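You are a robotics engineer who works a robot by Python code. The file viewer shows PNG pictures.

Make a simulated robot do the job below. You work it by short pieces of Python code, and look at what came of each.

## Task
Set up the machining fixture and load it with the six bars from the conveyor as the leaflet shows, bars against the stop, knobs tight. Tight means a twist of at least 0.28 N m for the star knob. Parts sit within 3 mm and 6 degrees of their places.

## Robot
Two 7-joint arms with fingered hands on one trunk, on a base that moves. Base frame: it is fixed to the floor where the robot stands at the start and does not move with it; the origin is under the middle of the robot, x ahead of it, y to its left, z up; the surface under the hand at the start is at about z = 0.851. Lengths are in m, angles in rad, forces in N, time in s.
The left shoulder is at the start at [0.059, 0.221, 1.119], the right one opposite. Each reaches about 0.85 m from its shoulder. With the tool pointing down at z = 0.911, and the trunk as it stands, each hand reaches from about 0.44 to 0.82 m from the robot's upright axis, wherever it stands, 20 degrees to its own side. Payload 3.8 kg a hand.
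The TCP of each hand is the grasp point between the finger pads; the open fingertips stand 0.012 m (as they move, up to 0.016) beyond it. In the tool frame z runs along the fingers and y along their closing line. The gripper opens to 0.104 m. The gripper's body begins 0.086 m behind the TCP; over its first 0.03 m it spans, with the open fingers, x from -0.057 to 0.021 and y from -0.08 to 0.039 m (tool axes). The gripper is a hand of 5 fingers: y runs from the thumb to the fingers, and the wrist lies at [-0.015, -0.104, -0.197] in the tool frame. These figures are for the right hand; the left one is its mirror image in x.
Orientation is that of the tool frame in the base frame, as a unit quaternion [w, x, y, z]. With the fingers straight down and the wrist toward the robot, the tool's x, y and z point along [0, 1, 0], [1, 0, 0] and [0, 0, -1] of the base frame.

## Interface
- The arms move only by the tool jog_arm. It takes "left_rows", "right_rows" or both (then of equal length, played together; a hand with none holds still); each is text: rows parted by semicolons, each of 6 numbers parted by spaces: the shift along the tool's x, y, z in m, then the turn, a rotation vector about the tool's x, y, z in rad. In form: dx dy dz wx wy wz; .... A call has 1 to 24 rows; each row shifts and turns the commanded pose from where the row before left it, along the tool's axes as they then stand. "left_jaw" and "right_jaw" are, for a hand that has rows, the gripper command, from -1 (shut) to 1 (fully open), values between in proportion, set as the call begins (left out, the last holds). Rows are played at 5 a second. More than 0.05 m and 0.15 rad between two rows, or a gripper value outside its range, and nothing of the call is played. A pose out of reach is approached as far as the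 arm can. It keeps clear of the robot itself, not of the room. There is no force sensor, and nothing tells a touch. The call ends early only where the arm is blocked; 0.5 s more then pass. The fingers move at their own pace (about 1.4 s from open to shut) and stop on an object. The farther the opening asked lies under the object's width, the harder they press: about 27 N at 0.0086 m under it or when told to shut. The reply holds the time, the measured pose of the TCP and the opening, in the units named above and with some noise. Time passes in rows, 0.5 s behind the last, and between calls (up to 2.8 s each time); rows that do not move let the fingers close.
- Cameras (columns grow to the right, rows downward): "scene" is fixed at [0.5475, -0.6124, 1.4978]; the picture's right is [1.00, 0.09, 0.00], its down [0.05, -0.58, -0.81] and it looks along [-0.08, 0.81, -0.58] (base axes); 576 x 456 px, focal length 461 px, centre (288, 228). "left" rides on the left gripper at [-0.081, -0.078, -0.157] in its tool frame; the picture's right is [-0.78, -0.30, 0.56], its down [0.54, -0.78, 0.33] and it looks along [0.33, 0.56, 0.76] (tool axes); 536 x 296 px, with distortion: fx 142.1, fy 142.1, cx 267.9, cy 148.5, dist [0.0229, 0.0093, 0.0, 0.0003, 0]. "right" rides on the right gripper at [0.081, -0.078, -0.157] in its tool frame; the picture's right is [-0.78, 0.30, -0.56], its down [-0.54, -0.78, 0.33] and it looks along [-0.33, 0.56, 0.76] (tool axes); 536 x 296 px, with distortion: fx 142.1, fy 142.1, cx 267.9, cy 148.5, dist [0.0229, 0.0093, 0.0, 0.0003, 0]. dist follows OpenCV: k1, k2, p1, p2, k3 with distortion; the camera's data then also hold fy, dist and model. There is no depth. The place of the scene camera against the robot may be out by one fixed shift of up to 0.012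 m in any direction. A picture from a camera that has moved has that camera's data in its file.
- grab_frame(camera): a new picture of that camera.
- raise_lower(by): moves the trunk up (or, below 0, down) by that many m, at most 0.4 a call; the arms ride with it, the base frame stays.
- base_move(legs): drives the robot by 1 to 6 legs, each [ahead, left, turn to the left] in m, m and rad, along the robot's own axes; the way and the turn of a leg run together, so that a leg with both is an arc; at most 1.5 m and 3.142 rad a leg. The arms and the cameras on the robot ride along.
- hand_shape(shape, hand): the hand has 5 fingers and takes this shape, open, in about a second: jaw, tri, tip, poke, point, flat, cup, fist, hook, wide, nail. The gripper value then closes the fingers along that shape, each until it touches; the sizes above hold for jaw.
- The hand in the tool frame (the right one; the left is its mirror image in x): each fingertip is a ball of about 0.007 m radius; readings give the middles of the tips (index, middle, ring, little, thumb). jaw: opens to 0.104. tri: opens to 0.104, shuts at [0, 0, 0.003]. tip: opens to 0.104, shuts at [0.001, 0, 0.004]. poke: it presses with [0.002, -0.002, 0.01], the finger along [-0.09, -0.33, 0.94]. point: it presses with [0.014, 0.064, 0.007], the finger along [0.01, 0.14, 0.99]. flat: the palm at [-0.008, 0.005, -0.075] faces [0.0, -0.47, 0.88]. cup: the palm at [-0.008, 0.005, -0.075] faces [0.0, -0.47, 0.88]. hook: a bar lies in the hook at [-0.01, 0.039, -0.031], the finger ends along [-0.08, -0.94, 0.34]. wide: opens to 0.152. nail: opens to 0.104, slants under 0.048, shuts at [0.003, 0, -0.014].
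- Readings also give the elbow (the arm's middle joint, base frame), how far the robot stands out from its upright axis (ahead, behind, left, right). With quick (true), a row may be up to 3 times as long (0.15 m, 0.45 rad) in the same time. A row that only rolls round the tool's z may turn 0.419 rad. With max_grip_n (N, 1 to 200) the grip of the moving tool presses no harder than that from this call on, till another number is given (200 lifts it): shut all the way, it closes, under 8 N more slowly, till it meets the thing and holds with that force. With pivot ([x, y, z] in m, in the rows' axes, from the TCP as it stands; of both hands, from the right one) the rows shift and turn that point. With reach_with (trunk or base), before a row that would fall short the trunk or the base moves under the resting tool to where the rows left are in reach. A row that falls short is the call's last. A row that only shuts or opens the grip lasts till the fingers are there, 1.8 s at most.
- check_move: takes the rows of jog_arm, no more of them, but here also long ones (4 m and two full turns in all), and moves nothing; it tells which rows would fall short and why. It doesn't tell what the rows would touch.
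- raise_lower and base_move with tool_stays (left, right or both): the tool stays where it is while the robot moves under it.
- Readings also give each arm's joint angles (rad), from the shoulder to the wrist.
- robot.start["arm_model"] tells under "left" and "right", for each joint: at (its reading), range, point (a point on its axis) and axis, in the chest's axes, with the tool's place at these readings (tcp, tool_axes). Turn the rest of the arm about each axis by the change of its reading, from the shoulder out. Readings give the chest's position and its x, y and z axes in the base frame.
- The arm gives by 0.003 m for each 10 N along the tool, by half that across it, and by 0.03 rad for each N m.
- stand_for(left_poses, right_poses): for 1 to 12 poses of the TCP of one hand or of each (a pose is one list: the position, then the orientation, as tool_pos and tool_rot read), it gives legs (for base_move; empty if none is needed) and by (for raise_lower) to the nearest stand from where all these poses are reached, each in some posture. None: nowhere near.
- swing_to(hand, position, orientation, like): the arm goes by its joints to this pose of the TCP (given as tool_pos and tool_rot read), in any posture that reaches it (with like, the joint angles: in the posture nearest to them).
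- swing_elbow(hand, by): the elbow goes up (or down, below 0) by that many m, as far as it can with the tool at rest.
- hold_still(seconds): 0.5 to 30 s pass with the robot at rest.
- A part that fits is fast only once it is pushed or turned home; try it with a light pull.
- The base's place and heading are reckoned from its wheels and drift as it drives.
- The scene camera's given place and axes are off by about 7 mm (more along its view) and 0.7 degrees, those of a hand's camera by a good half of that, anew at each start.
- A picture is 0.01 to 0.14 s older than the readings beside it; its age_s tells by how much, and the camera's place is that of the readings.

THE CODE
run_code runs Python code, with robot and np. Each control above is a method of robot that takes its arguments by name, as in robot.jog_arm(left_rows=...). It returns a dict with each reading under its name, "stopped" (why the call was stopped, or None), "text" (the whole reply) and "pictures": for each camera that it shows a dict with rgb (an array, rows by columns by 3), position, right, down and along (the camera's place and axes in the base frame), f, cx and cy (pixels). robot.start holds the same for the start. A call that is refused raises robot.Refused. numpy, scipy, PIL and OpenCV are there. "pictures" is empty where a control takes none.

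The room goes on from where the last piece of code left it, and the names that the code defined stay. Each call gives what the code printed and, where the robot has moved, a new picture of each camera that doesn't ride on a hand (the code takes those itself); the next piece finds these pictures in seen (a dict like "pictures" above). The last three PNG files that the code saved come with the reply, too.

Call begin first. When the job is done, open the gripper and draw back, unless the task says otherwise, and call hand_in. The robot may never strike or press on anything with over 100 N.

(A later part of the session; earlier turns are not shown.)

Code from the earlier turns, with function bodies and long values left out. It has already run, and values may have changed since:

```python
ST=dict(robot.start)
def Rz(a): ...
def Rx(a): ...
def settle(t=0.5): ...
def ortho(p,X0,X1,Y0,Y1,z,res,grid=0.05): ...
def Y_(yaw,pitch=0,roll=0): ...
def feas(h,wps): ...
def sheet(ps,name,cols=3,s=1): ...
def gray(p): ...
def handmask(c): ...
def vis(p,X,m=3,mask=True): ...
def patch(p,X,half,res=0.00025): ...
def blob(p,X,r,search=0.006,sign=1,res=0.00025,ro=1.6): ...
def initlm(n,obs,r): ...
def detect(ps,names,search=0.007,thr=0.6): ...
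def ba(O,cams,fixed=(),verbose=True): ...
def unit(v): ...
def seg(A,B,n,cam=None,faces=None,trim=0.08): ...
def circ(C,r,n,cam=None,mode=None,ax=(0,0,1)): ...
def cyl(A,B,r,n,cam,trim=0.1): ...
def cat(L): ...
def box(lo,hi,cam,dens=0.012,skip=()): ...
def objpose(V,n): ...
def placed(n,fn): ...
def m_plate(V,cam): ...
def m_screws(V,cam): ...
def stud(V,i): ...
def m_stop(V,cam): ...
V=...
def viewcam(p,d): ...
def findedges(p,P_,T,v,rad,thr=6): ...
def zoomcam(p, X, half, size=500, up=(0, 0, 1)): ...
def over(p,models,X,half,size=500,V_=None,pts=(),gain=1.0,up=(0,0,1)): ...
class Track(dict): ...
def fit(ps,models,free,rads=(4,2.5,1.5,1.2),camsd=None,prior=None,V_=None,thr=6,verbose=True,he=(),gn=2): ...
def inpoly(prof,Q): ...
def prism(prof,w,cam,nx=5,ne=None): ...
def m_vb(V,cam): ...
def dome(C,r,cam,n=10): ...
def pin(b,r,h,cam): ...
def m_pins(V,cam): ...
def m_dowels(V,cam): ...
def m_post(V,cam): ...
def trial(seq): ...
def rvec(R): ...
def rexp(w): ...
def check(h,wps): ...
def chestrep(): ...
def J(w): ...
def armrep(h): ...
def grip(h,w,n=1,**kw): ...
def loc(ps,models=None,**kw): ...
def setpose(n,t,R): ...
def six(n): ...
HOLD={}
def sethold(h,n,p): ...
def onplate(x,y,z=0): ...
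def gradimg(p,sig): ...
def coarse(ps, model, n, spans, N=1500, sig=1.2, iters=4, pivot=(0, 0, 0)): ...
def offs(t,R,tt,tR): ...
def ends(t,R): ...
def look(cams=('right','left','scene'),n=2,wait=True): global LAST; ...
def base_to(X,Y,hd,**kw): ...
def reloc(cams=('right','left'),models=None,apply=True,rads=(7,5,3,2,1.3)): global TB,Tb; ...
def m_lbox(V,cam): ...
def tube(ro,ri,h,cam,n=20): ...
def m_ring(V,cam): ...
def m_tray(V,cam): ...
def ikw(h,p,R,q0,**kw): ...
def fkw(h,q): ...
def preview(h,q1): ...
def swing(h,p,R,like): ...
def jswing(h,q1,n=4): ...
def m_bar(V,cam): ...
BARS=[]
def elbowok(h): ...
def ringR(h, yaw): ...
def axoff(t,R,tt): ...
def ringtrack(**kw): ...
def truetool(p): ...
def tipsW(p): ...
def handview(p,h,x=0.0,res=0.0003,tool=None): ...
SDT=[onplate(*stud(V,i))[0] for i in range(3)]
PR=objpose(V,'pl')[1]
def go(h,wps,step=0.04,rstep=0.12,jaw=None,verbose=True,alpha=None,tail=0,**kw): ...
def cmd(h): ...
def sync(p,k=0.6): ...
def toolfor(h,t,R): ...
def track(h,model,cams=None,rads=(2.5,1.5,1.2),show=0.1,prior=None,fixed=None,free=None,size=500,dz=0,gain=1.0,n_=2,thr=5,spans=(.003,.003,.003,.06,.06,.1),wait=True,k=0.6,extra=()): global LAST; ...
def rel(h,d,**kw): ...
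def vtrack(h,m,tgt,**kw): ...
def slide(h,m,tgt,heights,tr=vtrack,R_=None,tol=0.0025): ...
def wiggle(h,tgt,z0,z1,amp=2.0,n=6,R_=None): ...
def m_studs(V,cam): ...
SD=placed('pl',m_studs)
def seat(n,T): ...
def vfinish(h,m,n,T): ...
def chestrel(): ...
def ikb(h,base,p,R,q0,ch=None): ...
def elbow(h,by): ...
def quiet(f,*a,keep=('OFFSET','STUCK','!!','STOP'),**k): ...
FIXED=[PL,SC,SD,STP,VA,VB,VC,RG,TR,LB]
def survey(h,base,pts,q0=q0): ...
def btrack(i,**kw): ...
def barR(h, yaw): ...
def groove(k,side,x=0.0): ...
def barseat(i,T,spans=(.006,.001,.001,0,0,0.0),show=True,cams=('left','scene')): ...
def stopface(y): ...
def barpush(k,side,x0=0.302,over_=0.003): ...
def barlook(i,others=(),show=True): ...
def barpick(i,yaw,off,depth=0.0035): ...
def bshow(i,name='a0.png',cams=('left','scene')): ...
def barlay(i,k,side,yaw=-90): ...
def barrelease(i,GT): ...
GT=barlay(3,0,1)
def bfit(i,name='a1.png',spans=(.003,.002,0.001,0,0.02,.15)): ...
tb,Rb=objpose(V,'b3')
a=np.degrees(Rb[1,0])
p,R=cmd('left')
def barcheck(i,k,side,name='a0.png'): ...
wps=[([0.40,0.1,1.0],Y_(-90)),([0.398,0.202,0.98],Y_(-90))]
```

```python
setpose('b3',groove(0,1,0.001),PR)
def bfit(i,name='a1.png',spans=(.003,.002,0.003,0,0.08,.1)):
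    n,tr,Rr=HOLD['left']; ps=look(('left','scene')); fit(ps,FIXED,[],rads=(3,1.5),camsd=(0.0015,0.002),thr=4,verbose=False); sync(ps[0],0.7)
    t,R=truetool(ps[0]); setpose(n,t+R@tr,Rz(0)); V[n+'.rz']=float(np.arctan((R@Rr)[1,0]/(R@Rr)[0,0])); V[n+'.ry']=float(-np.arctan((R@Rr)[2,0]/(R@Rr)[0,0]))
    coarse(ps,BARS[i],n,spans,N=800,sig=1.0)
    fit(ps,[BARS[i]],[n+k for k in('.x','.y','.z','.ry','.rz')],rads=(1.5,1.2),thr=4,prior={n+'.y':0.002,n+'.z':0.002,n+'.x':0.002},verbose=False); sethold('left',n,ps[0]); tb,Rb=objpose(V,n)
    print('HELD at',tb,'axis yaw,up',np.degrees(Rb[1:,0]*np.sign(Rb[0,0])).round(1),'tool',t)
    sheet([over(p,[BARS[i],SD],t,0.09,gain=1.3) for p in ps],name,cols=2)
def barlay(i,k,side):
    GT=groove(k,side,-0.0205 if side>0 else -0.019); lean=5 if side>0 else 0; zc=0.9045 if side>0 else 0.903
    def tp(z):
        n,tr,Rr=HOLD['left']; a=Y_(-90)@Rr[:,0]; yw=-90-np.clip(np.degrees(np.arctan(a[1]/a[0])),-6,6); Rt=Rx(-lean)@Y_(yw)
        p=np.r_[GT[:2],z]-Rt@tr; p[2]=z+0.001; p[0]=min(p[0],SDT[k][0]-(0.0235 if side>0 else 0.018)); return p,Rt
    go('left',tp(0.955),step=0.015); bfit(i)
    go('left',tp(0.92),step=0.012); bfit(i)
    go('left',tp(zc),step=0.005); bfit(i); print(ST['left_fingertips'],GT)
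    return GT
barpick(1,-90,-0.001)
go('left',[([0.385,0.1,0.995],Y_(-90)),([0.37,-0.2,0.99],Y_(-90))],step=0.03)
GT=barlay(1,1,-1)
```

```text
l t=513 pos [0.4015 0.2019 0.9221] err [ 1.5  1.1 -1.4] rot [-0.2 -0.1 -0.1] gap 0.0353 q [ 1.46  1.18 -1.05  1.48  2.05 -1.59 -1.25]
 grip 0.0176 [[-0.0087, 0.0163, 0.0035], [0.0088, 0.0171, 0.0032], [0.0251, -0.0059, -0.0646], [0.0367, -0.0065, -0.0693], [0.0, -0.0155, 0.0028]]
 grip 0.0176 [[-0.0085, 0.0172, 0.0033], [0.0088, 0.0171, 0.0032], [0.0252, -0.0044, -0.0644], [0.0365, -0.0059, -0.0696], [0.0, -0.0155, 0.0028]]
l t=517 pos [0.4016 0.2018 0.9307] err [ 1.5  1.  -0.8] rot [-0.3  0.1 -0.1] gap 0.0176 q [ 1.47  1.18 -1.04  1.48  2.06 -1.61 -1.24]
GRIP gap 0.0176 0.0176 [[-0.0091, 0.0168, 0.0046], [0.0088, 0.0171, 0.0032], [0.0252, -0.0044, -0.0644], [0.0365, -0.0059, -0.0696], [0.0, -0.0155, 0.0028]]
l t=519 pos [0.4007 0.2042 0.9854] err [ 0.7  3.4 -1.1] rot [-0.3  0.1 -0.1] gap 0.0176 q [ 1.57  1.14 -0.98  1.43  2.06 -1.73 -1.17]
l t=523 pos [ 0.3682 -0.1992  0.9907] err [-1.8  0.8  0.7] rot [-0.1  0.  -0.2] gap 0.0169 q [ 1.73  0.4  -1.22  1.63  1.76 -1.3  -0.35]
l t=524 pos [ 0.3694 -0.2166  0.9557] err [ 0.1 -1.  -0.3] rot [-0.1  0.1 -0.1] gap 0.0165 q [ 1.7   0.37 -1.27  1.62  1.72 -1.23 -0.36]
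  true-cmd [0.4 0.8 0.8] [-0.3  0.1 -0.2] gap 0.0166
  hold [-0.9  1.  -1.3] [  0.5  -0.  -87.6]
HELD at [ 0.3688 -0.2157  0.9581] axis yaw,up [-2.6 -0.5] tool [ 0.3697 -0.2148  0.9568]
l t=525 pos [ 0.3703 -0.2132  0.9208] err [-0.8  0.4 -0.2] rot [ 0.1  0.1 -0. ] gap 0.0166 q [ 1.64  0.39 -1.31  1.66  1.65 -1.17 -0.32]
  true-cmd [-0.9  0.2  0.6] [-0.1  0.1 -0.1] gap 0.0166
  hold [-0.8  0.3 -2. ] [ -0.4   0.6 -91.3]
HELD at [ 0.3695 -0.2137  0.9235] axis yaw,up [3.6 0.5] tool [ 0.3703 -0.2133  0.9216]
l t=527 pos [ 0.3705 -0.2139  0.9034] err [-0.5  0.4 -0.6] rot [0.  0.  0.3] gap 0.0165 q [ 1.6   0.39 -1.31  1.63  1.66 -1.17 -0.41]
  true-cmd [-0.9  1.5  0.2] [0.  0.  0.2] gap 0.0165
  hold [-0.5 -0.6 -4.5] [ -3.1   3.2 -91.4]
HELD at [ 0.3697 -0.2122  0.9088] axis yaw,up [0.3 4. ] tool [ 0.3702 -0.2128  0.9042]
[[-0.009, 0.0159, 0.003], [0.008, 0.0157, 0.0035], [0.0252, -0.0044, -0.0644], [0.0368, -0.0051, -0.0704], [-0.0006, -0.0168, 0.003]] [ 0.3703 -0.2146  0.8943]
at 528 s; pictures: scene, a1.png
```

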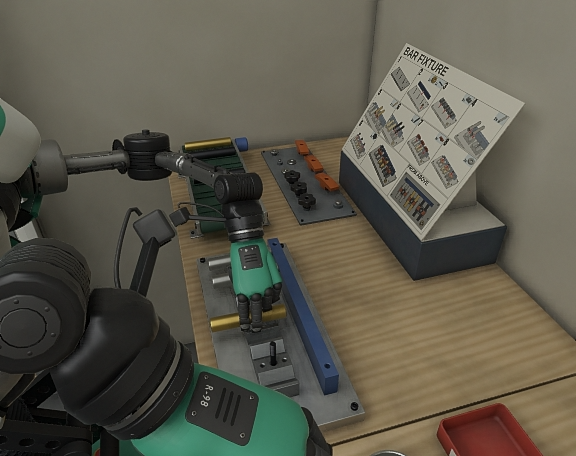

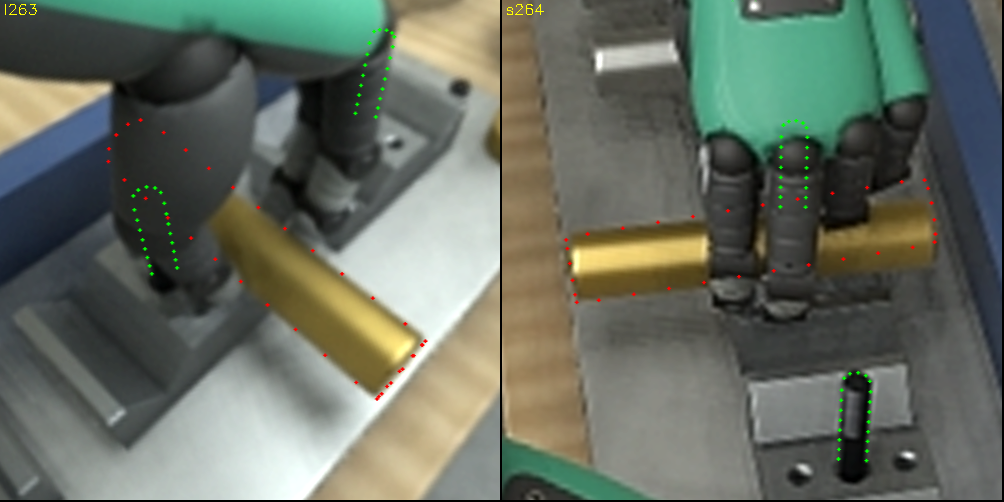

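```python
quiet(barrelease,1,GT); 
import shutil; shutil.copy('a0.png','a2.png')
quiet(barpush,1,-1,x0=0.300,keep=('PUSH','!!','STOP','NOT')); barcheck(1,1,-1)
wps=[([0.42,0.1,1.02],Y_(-45)),([0.42,0.3,1.02],Y_(20)),([0.405,0.44,1.0],Y_(75)),([0.405,0.458,0.98],Y_(90)),([0.405,0.458,0.923],Y_(90))]
print(check('left',wps)[:300])
```

```text
PUSH true-cmd [-2.5 -0.2  0.7]
  true-cmd [-2.5  0.3 -0.1] [-0.1 -0.1 -0. ] gap 0.0372
GAP to stop mm 0.3
every row is in reach
left fingertips at the last pose, as now bent (base frame): [[0.2, 0.6, 0.917], [0.184, 0.594, 0.917], [0.18, 0.558, 0.976], [0.171, 0.553, 0.983], [0.211, 0.55, 0.918]]
at 544 s; pictures: scene, a2.png, a1.png, a0.png
```

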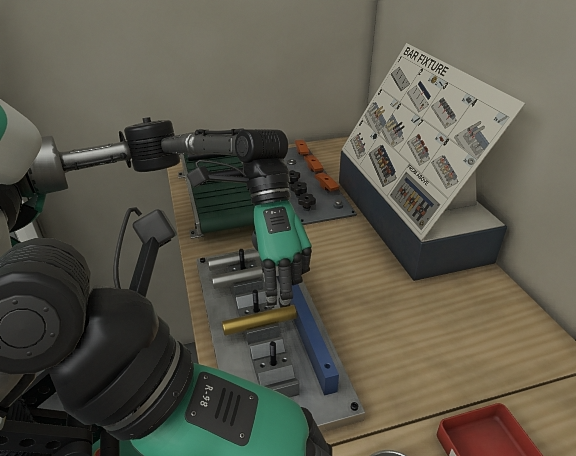

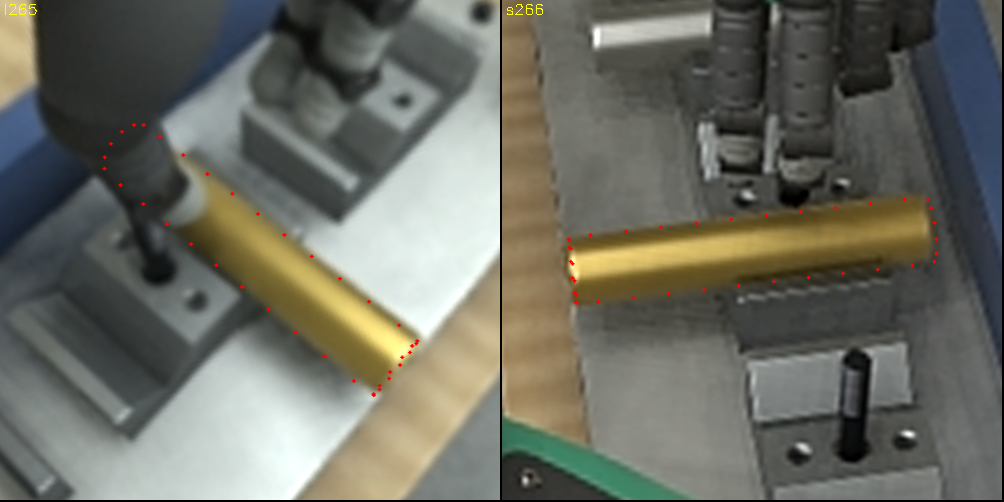

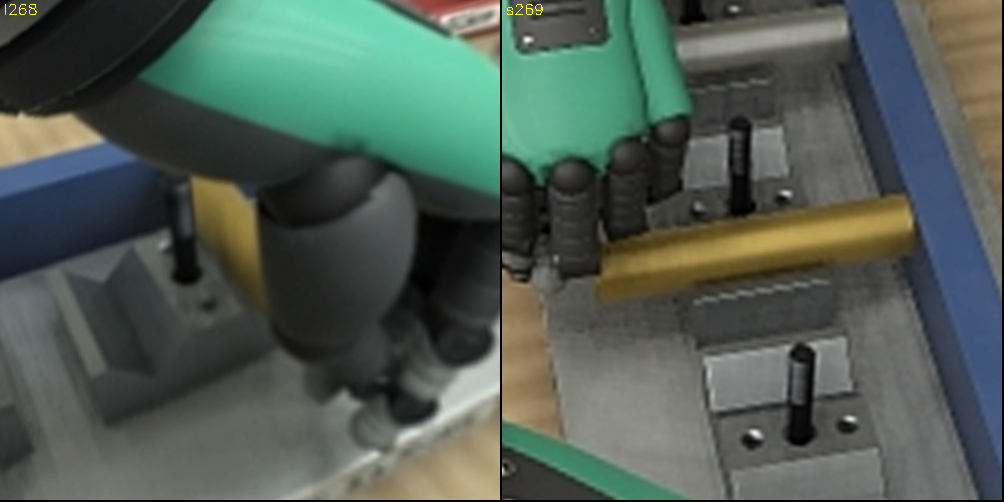

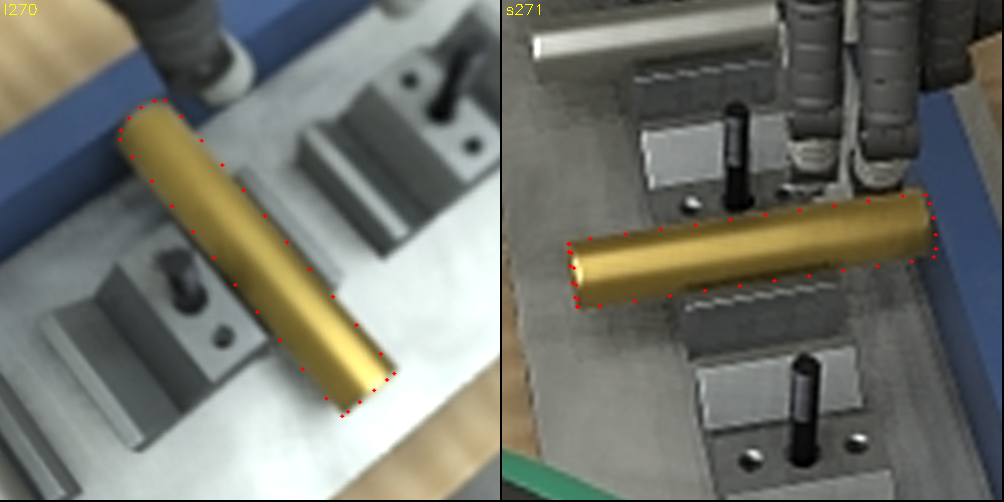

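```python
for wp in wps[:4]:
    r=go('left',wp,step=0.035); armrep('left')
    assert not r['short']
V['b5.y']=0.458; V['b5.x']=0.401; barlook(5,(4,))
```

```text
l t=547 pos [0.4199 0.0992 1.0208] err [-0.1 -0.8  0.8] rot [-0.1 -0.2  0.4] gap 0.0372 q [ 1.71  1.17 -1.1   1.86  1.71 -1.32 -0.08]
  l elbow [0.104 0.355 1.089] wrist [0.354 0.183 1.217]
l t=549 pos [0.4196 0.3018 1.0189] err [-0.4  1.8 -1.1] rot [-0.4 -0.1  0.1] gap 0.0372 q [ 1.75  1.45 -1.15  1.88  1.25 -1.46  0.73]
  l elbow [0.026 0.383 1.096] wrist [0.314 0.28  1.216]
l t=551 pos [0.4042 0.4394 0.9987] err [-0.8 -0.6 -1.3] rot [ 0.1 -0.  -0.2] gap 0.0372 q [ 1.7   1.36 -1.16  1.58  0.89 -1.8   1.32]
  l elbow [0.051 0.377 1.09 ] wrist [0.36  0.342 1.196]
l t=552 pos [0.4055 0.4584 0.9801] err [0.5 0.4 0.1] rot [-0.2 -0.2  0. ] gap 0.0372 q [ 1.76  1.29 -1.26  1.45  0.86 -1.87  1.52]
  l elbow [0.072 0.369 1.09 ] wrist [0.389 0.353 1.177]
edges 882 med px 0.17 inl 0.85 | b5.x=400.4(0.3) b5.y=456.9(0.4) b5.rz=-0.5(0.4) b4.y=393.0(0.4)
  true-cmd [-1.4 -2.8 -3.1] [-0.1 -0.1 -0.1] gap 0.0372
at 553 s; pictures: scene, a1.png
```

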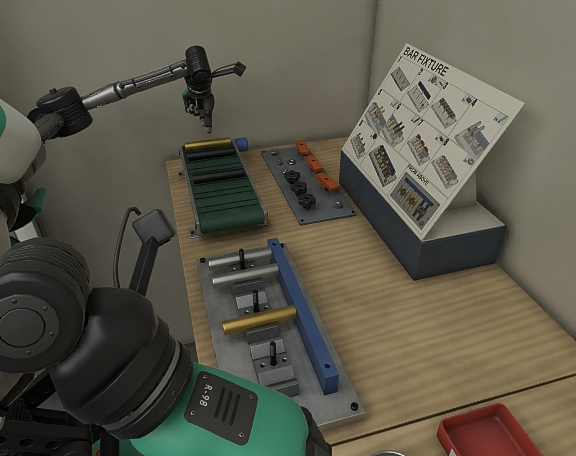

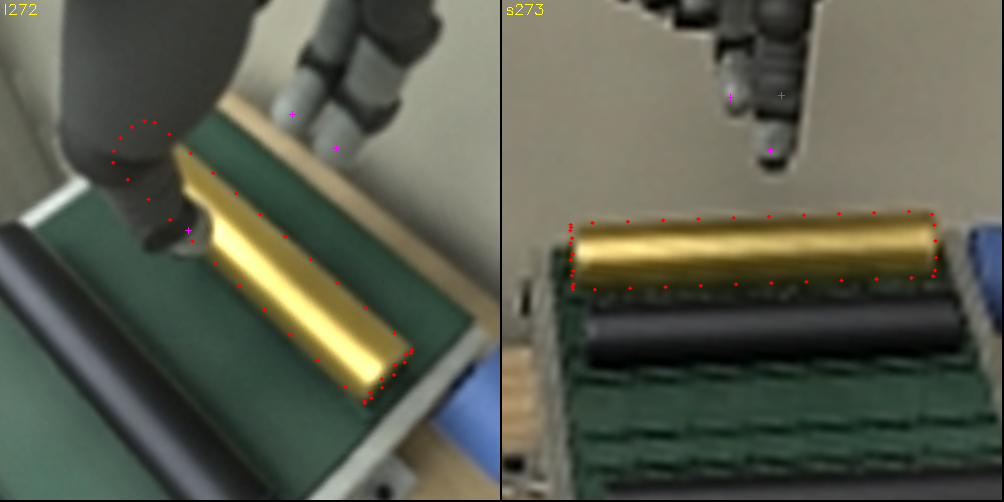

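```python
go('left',([0.403,0.457,0.95],Y_(90)),step=0.015); barlook(5,(4,),show=False)
barpick(5,90,0.003,depth=0.004)
wps=[([0.41,0.38,1.01],Y_(70)),([0.42,0.25,1.02],Y_(10)),([0.41,0.05,1.02],Y_(-55)),([0.37,-0.16,0.99],Y_(-90))]
assert feas('left',wps)
go('left',wps,step=0.03,rstep=0.1); assert ST['left_finger_gap']>0.013
GT=barlay(5,1,1)
```

```text
l t=554 pos [0.4041 0.4586 0.9508] err [1.1 1.6 0.8] rot [-0.1 -0.1 -0.1] gap 0.0372 q [ 1.7   1.31 -1.28  1.48  0.87 -1.82  1.56]
edges 870 med px 0.17 inl 0.84 | b5.x=400.3(0.3) b5.y=457.1(0.4) b5.rz=-0.3(0.4) b4.y=393.1(0.4)
  true-cmd [ 0.2 -0.3  0.2] [-0.3 -0.   0. ] gap 0.0372
l t=555 pos [0.403  0.458  0.9229] err [-0.3  0.9 -0.1] rot [ 0.   0.2 -0.1] gap 0.0372 q [ 1.64  1.32 -1.29  1.48  0.87 -1.77  1.6 ]
 grip 0.0195 [[-0.0096, 0.0152, 0.0025], [0.0106, 0.0148, 0.0023], [0.0245, -0.0062, -0.0589], [0.0364, -0.0079, -0.0658], [0.0, -0.0191, 0.0015]]
 grip 0.0172 [[-0.0099, 0.0148, 0.0028], [0.0062, 0.0152, 0.0033], [0.0246, -0.0079, -0.0643], [0.0356, -0.0058, -0.0695], [-0.0023, -0.0186, 0.0025]]
l t=560 pos [0.4035 0.4579 0.9315] err [0.2 0.8 0.5] rot [0.4 0.2 0. ] gap 0.0169 q [ 1.65  1.32 -1.28  1.49  0.86 -1.79  1.59]
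GRIP gap 0.0169 0.0169 [[-0.0077, 0.015, 0.0042], [0.0072, 0.0148, 0.0046], [0.0249, -0.0039, -0.0666], [0.037, -0.0049, -0.0711], [-0.0023, -0.0186, 0.0025]]
l t=562 pos [0.4031 0.4585 0.9875] err [-0.2  1.4  1.5] rot [0.4 0.2 0. ] gap 0.0167 q [ 1.74  1.28 -1.22  1.45  0.83 -1.9   1.49]
l t=570 pos [ 0.3707 -0.1605  0.9895] err [ 0.7 -0.5 -0.5] rot [0.4 0.3 0.3] gap 0.0158 q [ 1.73  0.5  -1.2   1.67  1.81 -1.33 -0.4 ]
l t=571 pos [ 0.3662 -0.1596  0.9543] err [ 0.4  1.9 -1.7] rot [ 0.2 -0.1  0.2] gap 0.0161 q [ 1.61  0.58 -1.19  1.77  1.78 -1.2  -0.44]
  true-cmd [ 1.6  2.8 -0.6] [ 0.2 -0.1  0.2] gap 0.0161
  hold [-0.2 -0.   2.4] [  4.2   3.3 -91. ]
HELD at [ 0.3673 -0.1589  0.953 ] axis yaw,up [ 1.3 -0.5] tool [ 0.3675 -0.1587  0.9554]
l t=572 pos [ 0.3664 -0.1615  0.9201] err [ 0.5 -1.1 -0.9] rot [0.  0.2 0. ] gap 0.0161 q [ 1.55  0.58 -1.23  1.77  1.75 -1.16 -0.5 ]
  true-cmd [ 0.8 -0.2  0.8] [-0.   0.1 -0.1] gap 0.0161
  hold [0.9 0.7 3.7] [  3.6   4.3 -90.7]
HELD at [ 0.3676 -0.1616  0.9181] axis yaw,up [-0.5  0.3] tool [ 0.3667 -0.1606  0.9218]
l t=574 pos [ 0.3659 -0.1608  0.9051] err [ 0.  -1.3 -0.4] rot [ 0.1  0.2 -0.1] gap 0.0161 q [ 1.52  0.59 -1.24  1.77  1.73 -1.13 -0.5 ]
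  true-cmd [ 0.9 -1.2  0.1] [ 0.   0.3 -0. ] gap 0.0161
  hold [0.4 2.  6.2] [  6.7   1.1 -89.2]
HELD at [ 0.3671 -0.1632  0.8996] axis yaw,up [-1.6 -3.7] tool [ 0.3667 -0.1607  0.9056]
[[-0.0099, 0.0149, 0.0031], [0.0043, 0.0142, 0.0028], [0.0249, -0.0033, -0.0652], [0.037, -0.0049, -0.0711], [-0.0028, -0.0184, 0.0023]] [ 0.369  -0.1606  0.8943]
at 575 s; pictures: scene, a1.png
```

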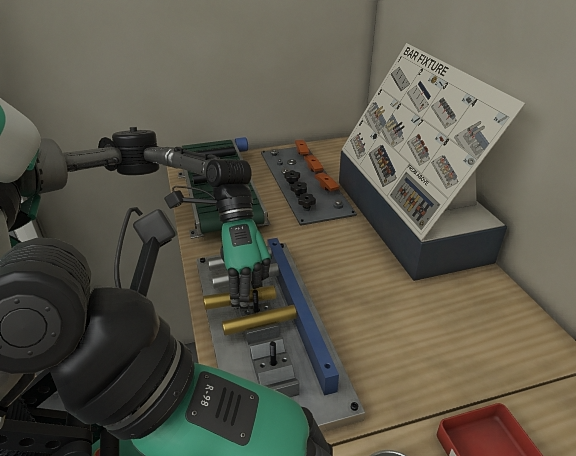

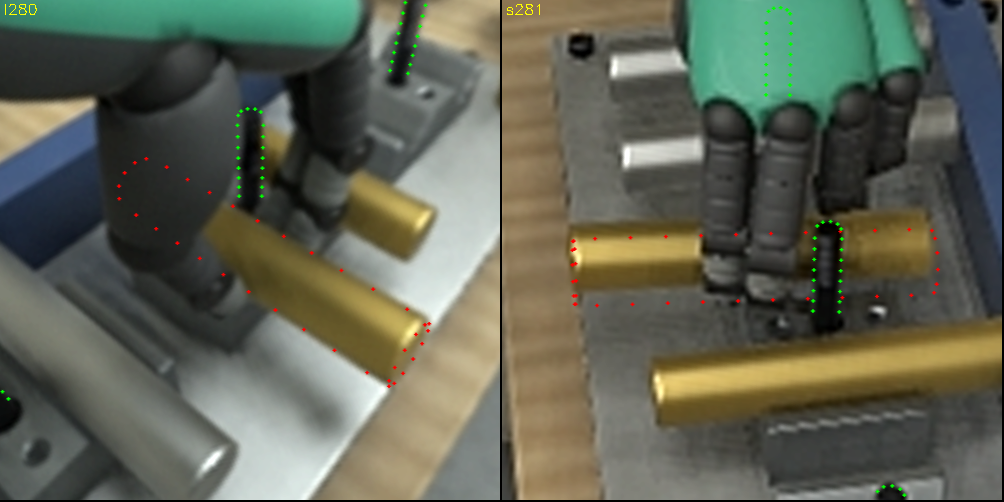

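```python
rel('left',[0.0015,-0.0005,-0.001],step=0.002)
quiet(barrelease,5,GT); shutil.copy('a0.png','a2.png')
quiet(barpush,1,1,x0=0.298,over_=0.0045,keep=('PUSH','!!','STOP','NOT')); barcheck(5,1,1)
wps=[([0.40,0.1,1.0],Y_(-90)),([0.399,0.265,0.97],Y_(-90))]
go('left',wps,step=0.035); barlook(2,(4,))
```

```text
l t=575 pos [ 0.37   -0.1611  0.9046] err [ 2.  -0.2  0. ] rot [ 0.1 -0.  -0. ] gap 0.0162 q [ 1.52  0.58 -1.24  1.76  1.73 -1.13 -0.51]

PUSH true-cmd [-2.6  1.5 -0.5]
  true-cmd [ 0.4 -0.2  0.3] [ 0.1 -0.3  0. ] gap 0.0152
GAP to stop mm 0.0
l t=594 pos [0.4    0.2654 0.9674] err [ 1.   0.4 -2.6] rot [-0.  -0.1 -0.1] gap 0.0369 q [ 1.55  1.17 -0.99  1.29  2.04 -1.79 -1.34]
edges 1322 med px 0.18 inl 0.80 | b2.x=401.2(0.3) b2.y=265.0(0.4) b2.rz=0.5(0.5) b4.y=392.5(0.4)
  true-cmd [ 1.9  0.  -2. ] [ 0.1 -0.1  0. ] gap 0.0369
at 594 s; pictures: scene, a2.png, a0.png, a1.png
```

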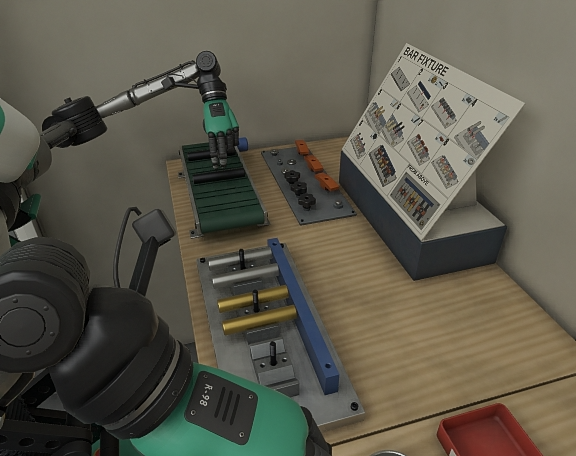

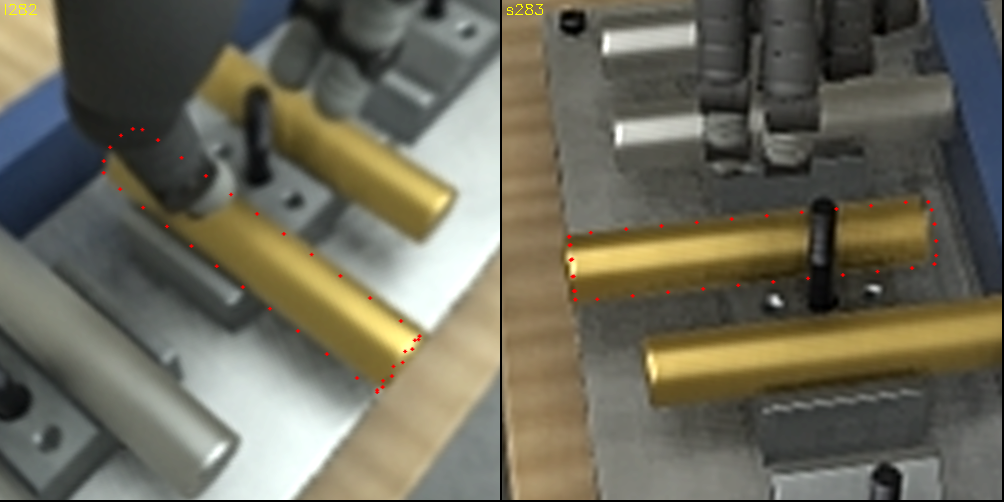

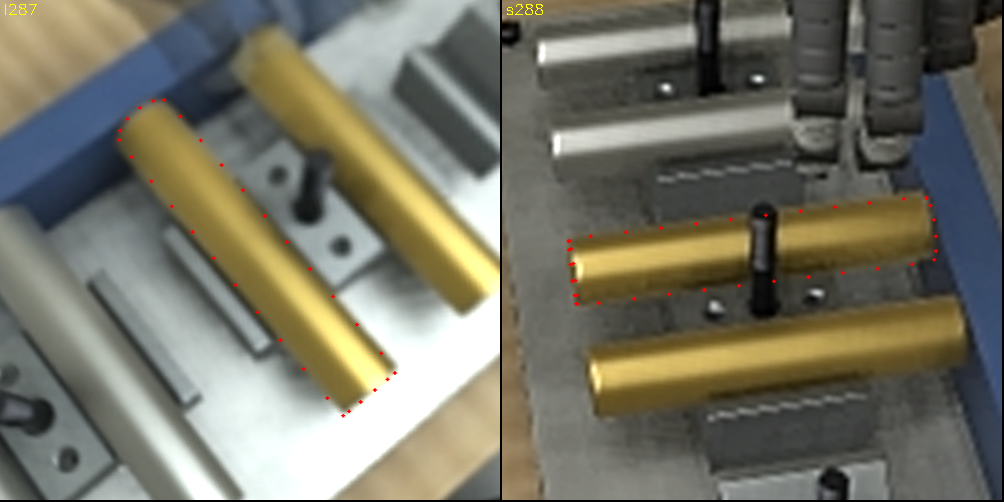

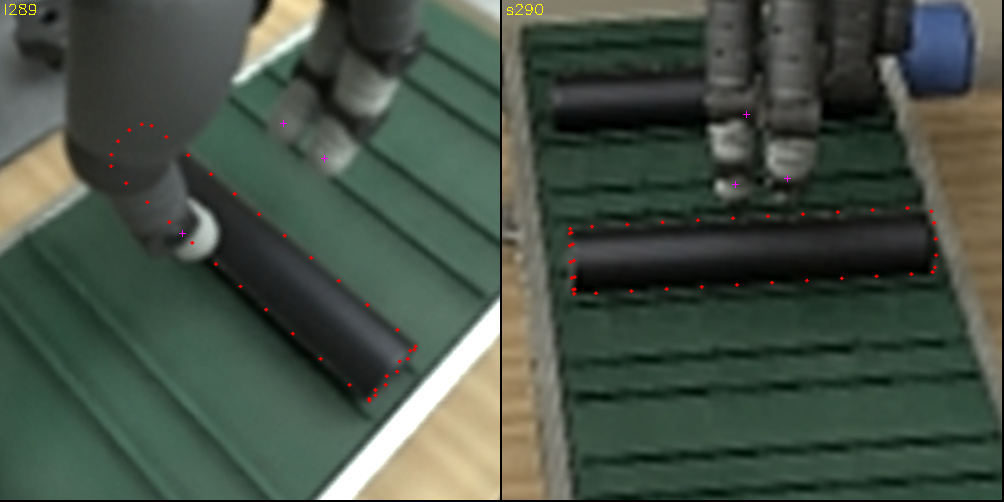

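```python
barpick(2,-90,-0.001)
wps=[([0.385,0.1,0.995],Y_(-90)),([0.37,-0.32,0.99],Y_(-90))]
assert feas('left',wps+[([0.37,-0.335,0.9],Y_(-90))])
go('left',wps,step=0.03); armrep('left'); assert ST['left_finger_gap']>0.013
GT=barlay(2,2,-1); armrep('left')
```

```text
l t=596 pos [0.3975 0.2645 0.9248] err [-2.7 -0.5  1.3] rot [ 0.1 -0.1 -0.1] gap 0.0369 q [ 1.48  1.22 -1.05  1.34  2.06 -1.69 -1.4 ]
 grip 0.02 [[-0.008, 0.0163, 0.0036], [0.0103, 0.0166, 0.0033], [0.0242, -0.0074, -0.0602], [0.0347, -0.0062, -0.0667], [0.0001, -0.0175, 0.0027]]
 grip 0.02 [[-0.008, 0.0163, 0.0036], [0.0103, 0.0166, 0.0033], [0.0248, -0.0051, -0.0657], [0.0375, -0.0061, -0.0706], [0.0001, -0.0175, 0.0027]]
l t=599 pos [0.3982 0.2655 0.9306] err [-2.   0.5 -0.9] rot [ 0.1 -0.1 -0.1] gap 0.0199 q [ 1.49  1.21 -1.04  1.33  2.06 -1.7  -1.39]
GRIP gap 0.0199 0.0199 [[-0.0081, 0.0169, 0.0028], [0.0103, 0.0166, 0.0033], [0.0258, -0.0039, -0.0664], [0.0369, -0.0047, -0.0702], [0.0001, -0.0175, 0.0027]]
l t=602 pos [0.3965 0.2674 0.9886] err [-3.7  2.4  2.1] rot [ 0.1 -0.1 -0.1] gap 0.0189 q [ 1.59  1.16 -0.99  1.27  2.04 -1.83 -1.32]
l t=606 pos [ 0.3679 -0.3187  0.9923] err [-2.1  1.3  2.3] rot [-0.1  0.1 -0.1] gap 0.0178 q [ 1.81  0.02 -1.29  1.3   1.71 -1.23 -0.32]
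  l elbow [0.258 0.075 1.102] wrist [ 0.383 -0.216  1.19 ]
l t=608 pos [ 0.3657 -0.3347  0.9564] err [-3.2  0.9  0.4] rot [-0.1  0.  -0.1] gap 0.0178 q [ 1.75 -0.01 -1.32  1.28  1.66 -1.18 -0.32]
  true-cmd [-3.5  0.9  0.7] [-0.2  0.1 -0.2] gap 0.0177
  hold [2.1 0.3 2.5] [  3.6  -3.3 -88.9]
HELD at [ 0.3674 -0.335   0.9542] axis yaw,up [-1.2 -4.6] tool [ 0.3653 -0.3347  0.9567]
l t=609 pos [ 0.3685 -0.3353  0.9207] err [ 0.8 -0.9 -0.3] rot [0.  0.2 0.3] gap 0.0177 q [ 1.71  0.01 -1.38  1.31  1.63 -1.12 -0.3 ]
  true-cmd [-0.2 -0.6  0.1] [-0.   0.1  0.2] gap 0.0177
  hold [ 1.9 -0.4  2.6] [  4.4  -4.4 -90.2]
HELD at [ 0.3694 -0.3344  0.9185] axis yaw,up [ 1.5 -5.7] tool [ 0.3675 -0.3349  0.9211]
l t=611 pos [ 0.3684 -0.3346  0.9047] err [0.5 0.5 0.7] rot [ 0.  0. -0.] gap 0.0177 q [ 1.68  0.01 -1.39  1.3   1.63 -1.1  -0.35]
  true-cmd [0.6 0.6 0.8] [ 0.  -0.2 -0.1] gap 0.0178
  hold [1.  0.4 4.1] [  0.7  -1.3 -97.2]
HELD at [ 0.3696 -0.3349  0.9007] axis yaw,up [ 6.8 -1.1] tool [ 0.3686 -0.3345  0.9048]
[[-0.0078, 0.0169, 0.004], [0.0076, 0.0156, 0.0029], [0.0258, -0.0039, -0.0664], [0.0369, -0.0047, -0.0702], [-0.004, -0.0183, 0.0031]] [ 0.3699 -0.3346  0.8943]
  l elbow [0.258 0.07  1.059] wrist [ 0.384 -0.231  1.102]
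at 611 s; pictures: scene, a1.png
```

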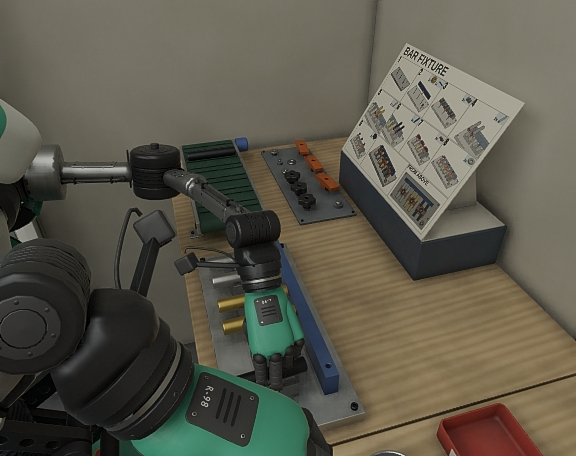

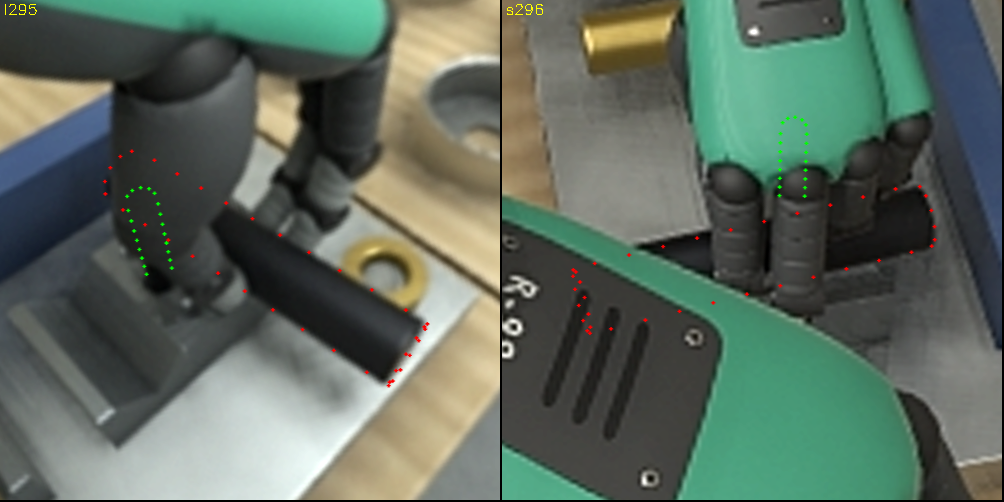

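```python
p,R=cmd('left'); go('left',(p+[0.001,0,-0.0005],Rz(-6)@R),rstep=0.04); bfit(2)
quiet(barrelease,2,GT); shutil.copy('a0.png','a2.png')
wp=([0.22,-0.70,1.05],Y_(-45))
if feas('right',[wp]): go('right',wp); armrep('right')
```

```text
l t=612 pos [ 0.3701 -0.3355  0.9048] err [ 0.7 -0.9  0.8] rot [ 0.1  0.2 -0. ] gap 0.0178 q [ 1.67 -0.03 -1.36  1.23  1.68 -1.16 -0.5 ]
  true-cmd [ 0.4 -0.2  0.6] [0.  0.2 0.1] gap 0.0175
  hold [1.7 2.3 7.7] [ -0.5   0.5 -96. ]
HELD at [ 0.3713 -0.3373  0.8969] axis yaw,up [-0.3  0.5] tool [ 0.3698 -0.3348  0.9046]

r t=618 pos [ 0.2216 -0.7007  1.0496] err [ 1.6 -0.7 -0.4] rot [-0.1 -0.1  0. ] gap 0.0987 q [ 1.46  2.23 -0.9   2.06 -1.62  1.34 -2.42]
  r elbow [-0.176 -0.592  1.154] wrist [ 0.137 -0.637  1.247]
at 618 s; pictures: scene, a1.png, a0.png, a2.png
```

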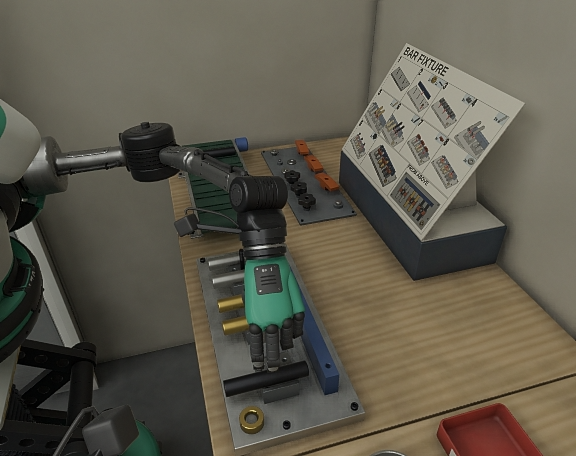

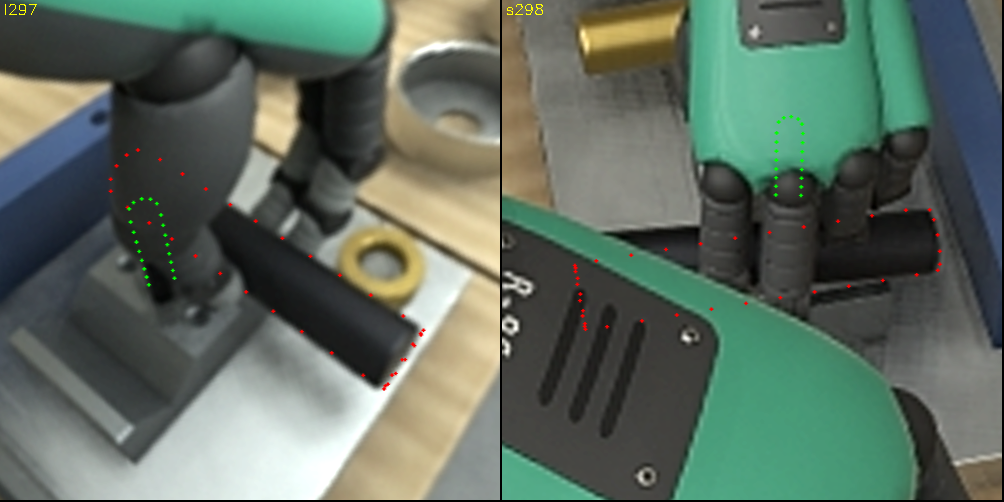

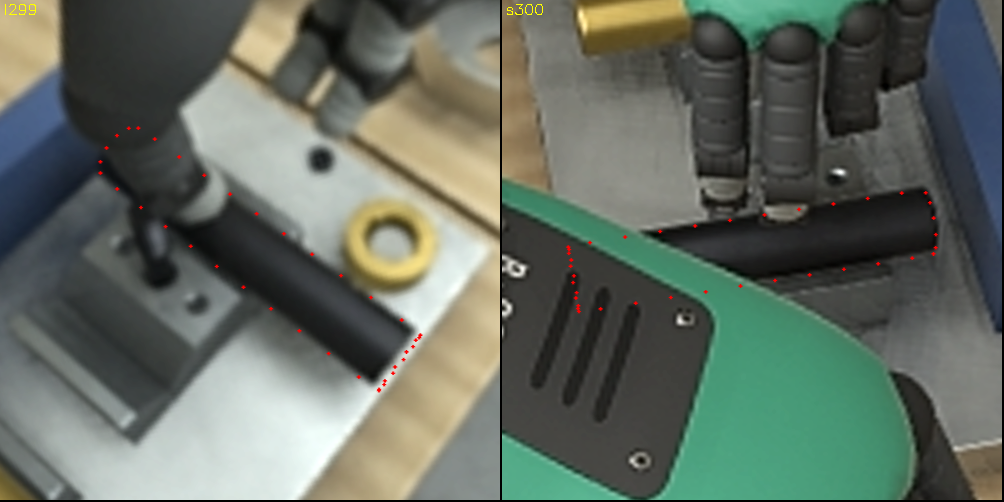

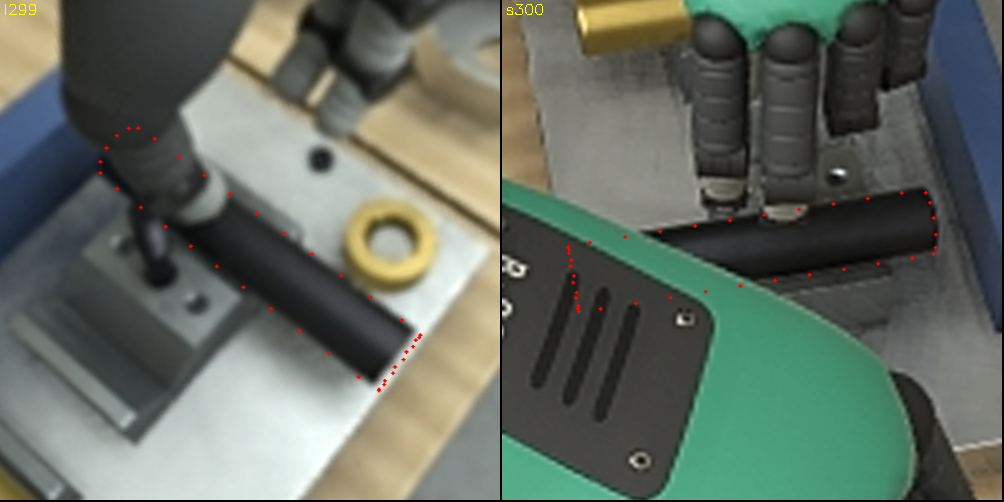

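```python
quiet(barpush,2,-1,x0=0.301,over_=0.0045,keep=('PUSH','!!','STOP','NOT')); barcheck(2,2,-1)
wps=[([0.42,0.05,1.02],Y_(-50)),([0.42,0.28,1.02],Y_(20)),([0.41,0.385,1.0],Y_(75)),([0.404,0.393,0.96],Y_(90))]
assert feas('left',wps+[([0.404,0.393,0.923],Y_(90))])
r=go('left',wps,step=0.035); armrep('left'); assert not r['short']
barlook(4,(),show=False)
barpick(4,90,0.003,depth=0.004)
wps=[([0.41,0.34,1.01],Y_(70)),([0.42,0.22,1.02],Y_(10)),([0.41,0.0,1.02],Y_(-55)),([0.37,-0.28,0.99],Y_(-90))]
assert feas('left',wps)
go('left',wps,step=0.03,rstep=0.1); assert ST['left_finger_gap']>0.013
GT=barlay(4,2,1)
```

```text
PUSH true-cmd [-1.5  0.3 -1.5]
  true-cmd [1.8 0.3 0.8] [ 0.  -0.1  0.2] gap 0.0101
GAP to stop mm -0.2
l t=642 pos [0.4066 0.3922 0.9566] err [ 2.6 -0.8 -3.4] rot [-0.4 -0.2 -0.4] gap 0.0102 q [ 1.99  1.28 -1.63  1.62  1.   -1.87  1.76]
  l elbow [0.072 0.368 1.11 ] wrist [0.389 0.289 1.156]
edges 870 med px 0.15 inl 0.84 | b4.x=402.1(0.4) b4.y=392.2(0.5) b4.rz=-0.1(0.7)
  true-cmd [ 1.2 -2.2 -1.6] [-0.2 -0.1 -0.4] gap 0.0102
l t=646 pos [0.4054 0.3941 0.9383] err [ 0.4  1.9 15.3] rot [ 0.3 -1.   0.2] gap 0.0127 q [ 1.93  1.29 -1.63  1.63  0.98 -1.83  1.8 ]
 grip 0.0001 [[-0.0062, -0.0018, -0.0011], [0.0099, -0.0072, -0.0015], [0.025, -0.007, -0.0549], [0.0359, -0.0076, -0.0629], [-0.001, 0.0158, -0.0063]]
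 grip 0.0001 [[-0.006, -0.0069, -0.0036], [0.0108, -0.0086, -0.0041], [0.0252, -0.007, -0.0589], [0.0357, -0.0082, -0.0658], [-0.0012, 0.0163, -0.0069]]
l t=650 pos [0.4063 0.3896 0.936 ] err [ 1.3 -2.5  5. ] rot [-0.  -0.2 -0.1] gap 0.0001 q [ 1.93  1.28 -1.63  1.63  0.99 -1.84  1.8 ]
GRIP gap 0.0001 0.0001 [[-0.0063, -0.0062, -0.0035], [0.01, -0.0097, -0.005], [0.0256, -0.0044, -0.0645], [0.0376, -0.0056, -0.0696], [0.001, 0.0174, -0.0068]]
Traceback (most recent call last):
  File "code88", line 7, in <module>
    barpick(4,90,0.003,depth=0.004)
    ~~~~~~~^^^^^^^^^^^^^^^^^^^^^^^^
  File "code76", line 9, in barpick
    assert ST['left_finger_gap']>0.013
           ^^^^^^^^^^^^^^^^^^^^^^^^^^^
AssertionError
at 651 s; pictures: scene, a1.png, a0.png
```

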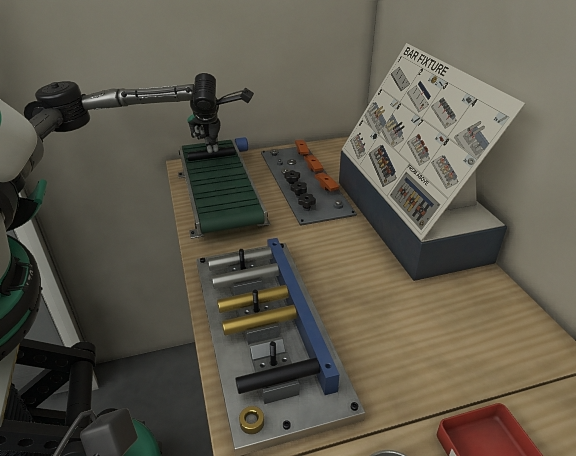

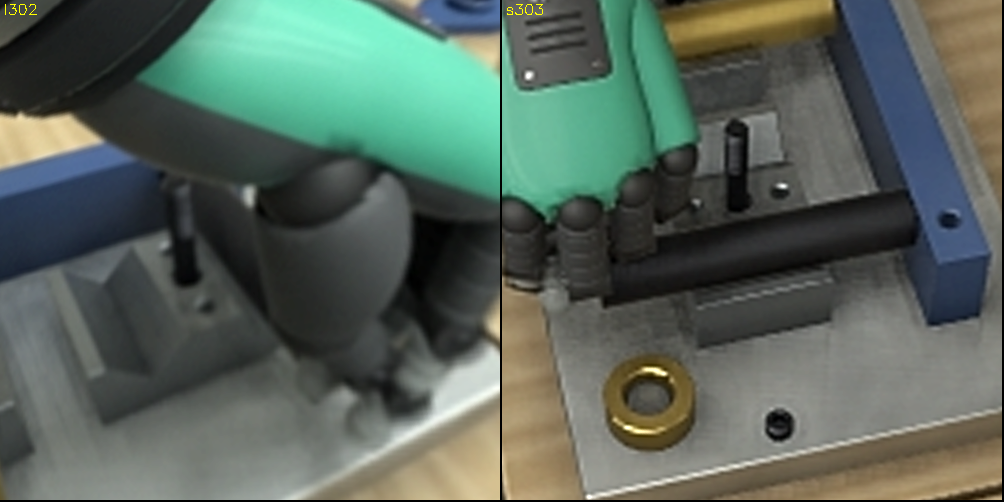

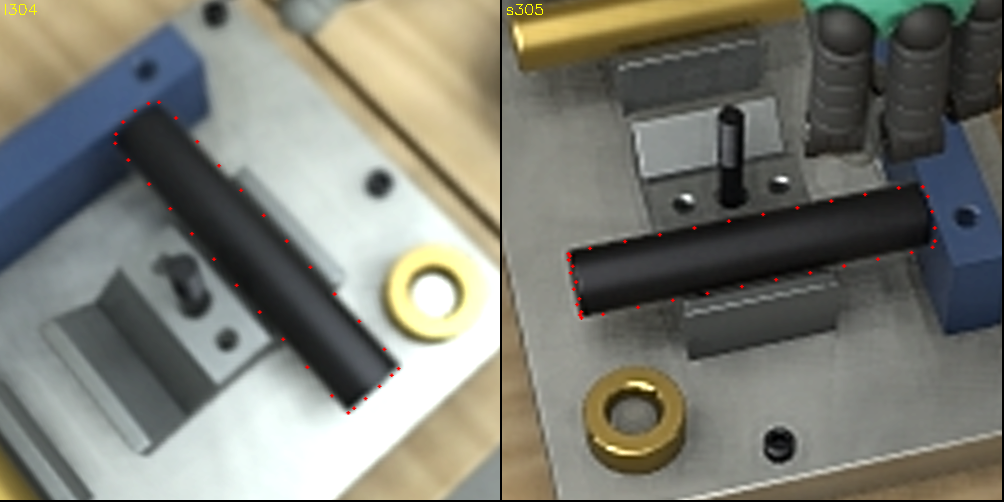

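```python
go('left',([0.404,0.385,0.99],Y_(90)),step=0.015,alpha=0)
grip('left',0.07,n=1); settle(); print(ST['left_finger_gap'],ST['left_fingertips'])
ps=look(('left','scene')); sheet([over(p,[BARS[4]],[0.4,0.39,0.95],0.1,gain=1.5) for p in ps],'a0.png',cols=2)
```

```text
l t=652 pos [0.4052 0.386  0.9865] err [ 1.2  1.  -3.5] rot [0.  0.1 0.2] gap 0.0001 q [ 2.06  1.25 -1.64  1.61  1.02 -1.94  1.74]
 grip 0.0691 [[-0.0086, 0.0418, 0.0042], [0.0097, 0.0421, 0.0033], [0.0249, -0.0076, -0.0558], [0.0361, -0.0087, -0.0621], [-0.0001, -0.043, 0.0027]]
0.0691 [[-0.0086, 0.0418, 0.0042], [0.0097, 0.0421, 0.0033], [0.0244, -0.007, -0.0547], [0.0361, -0.0087, -0.0621], [-0.0001, -0.043, 0.0027]]
at 655 s; pictures: scene, a0.png
```

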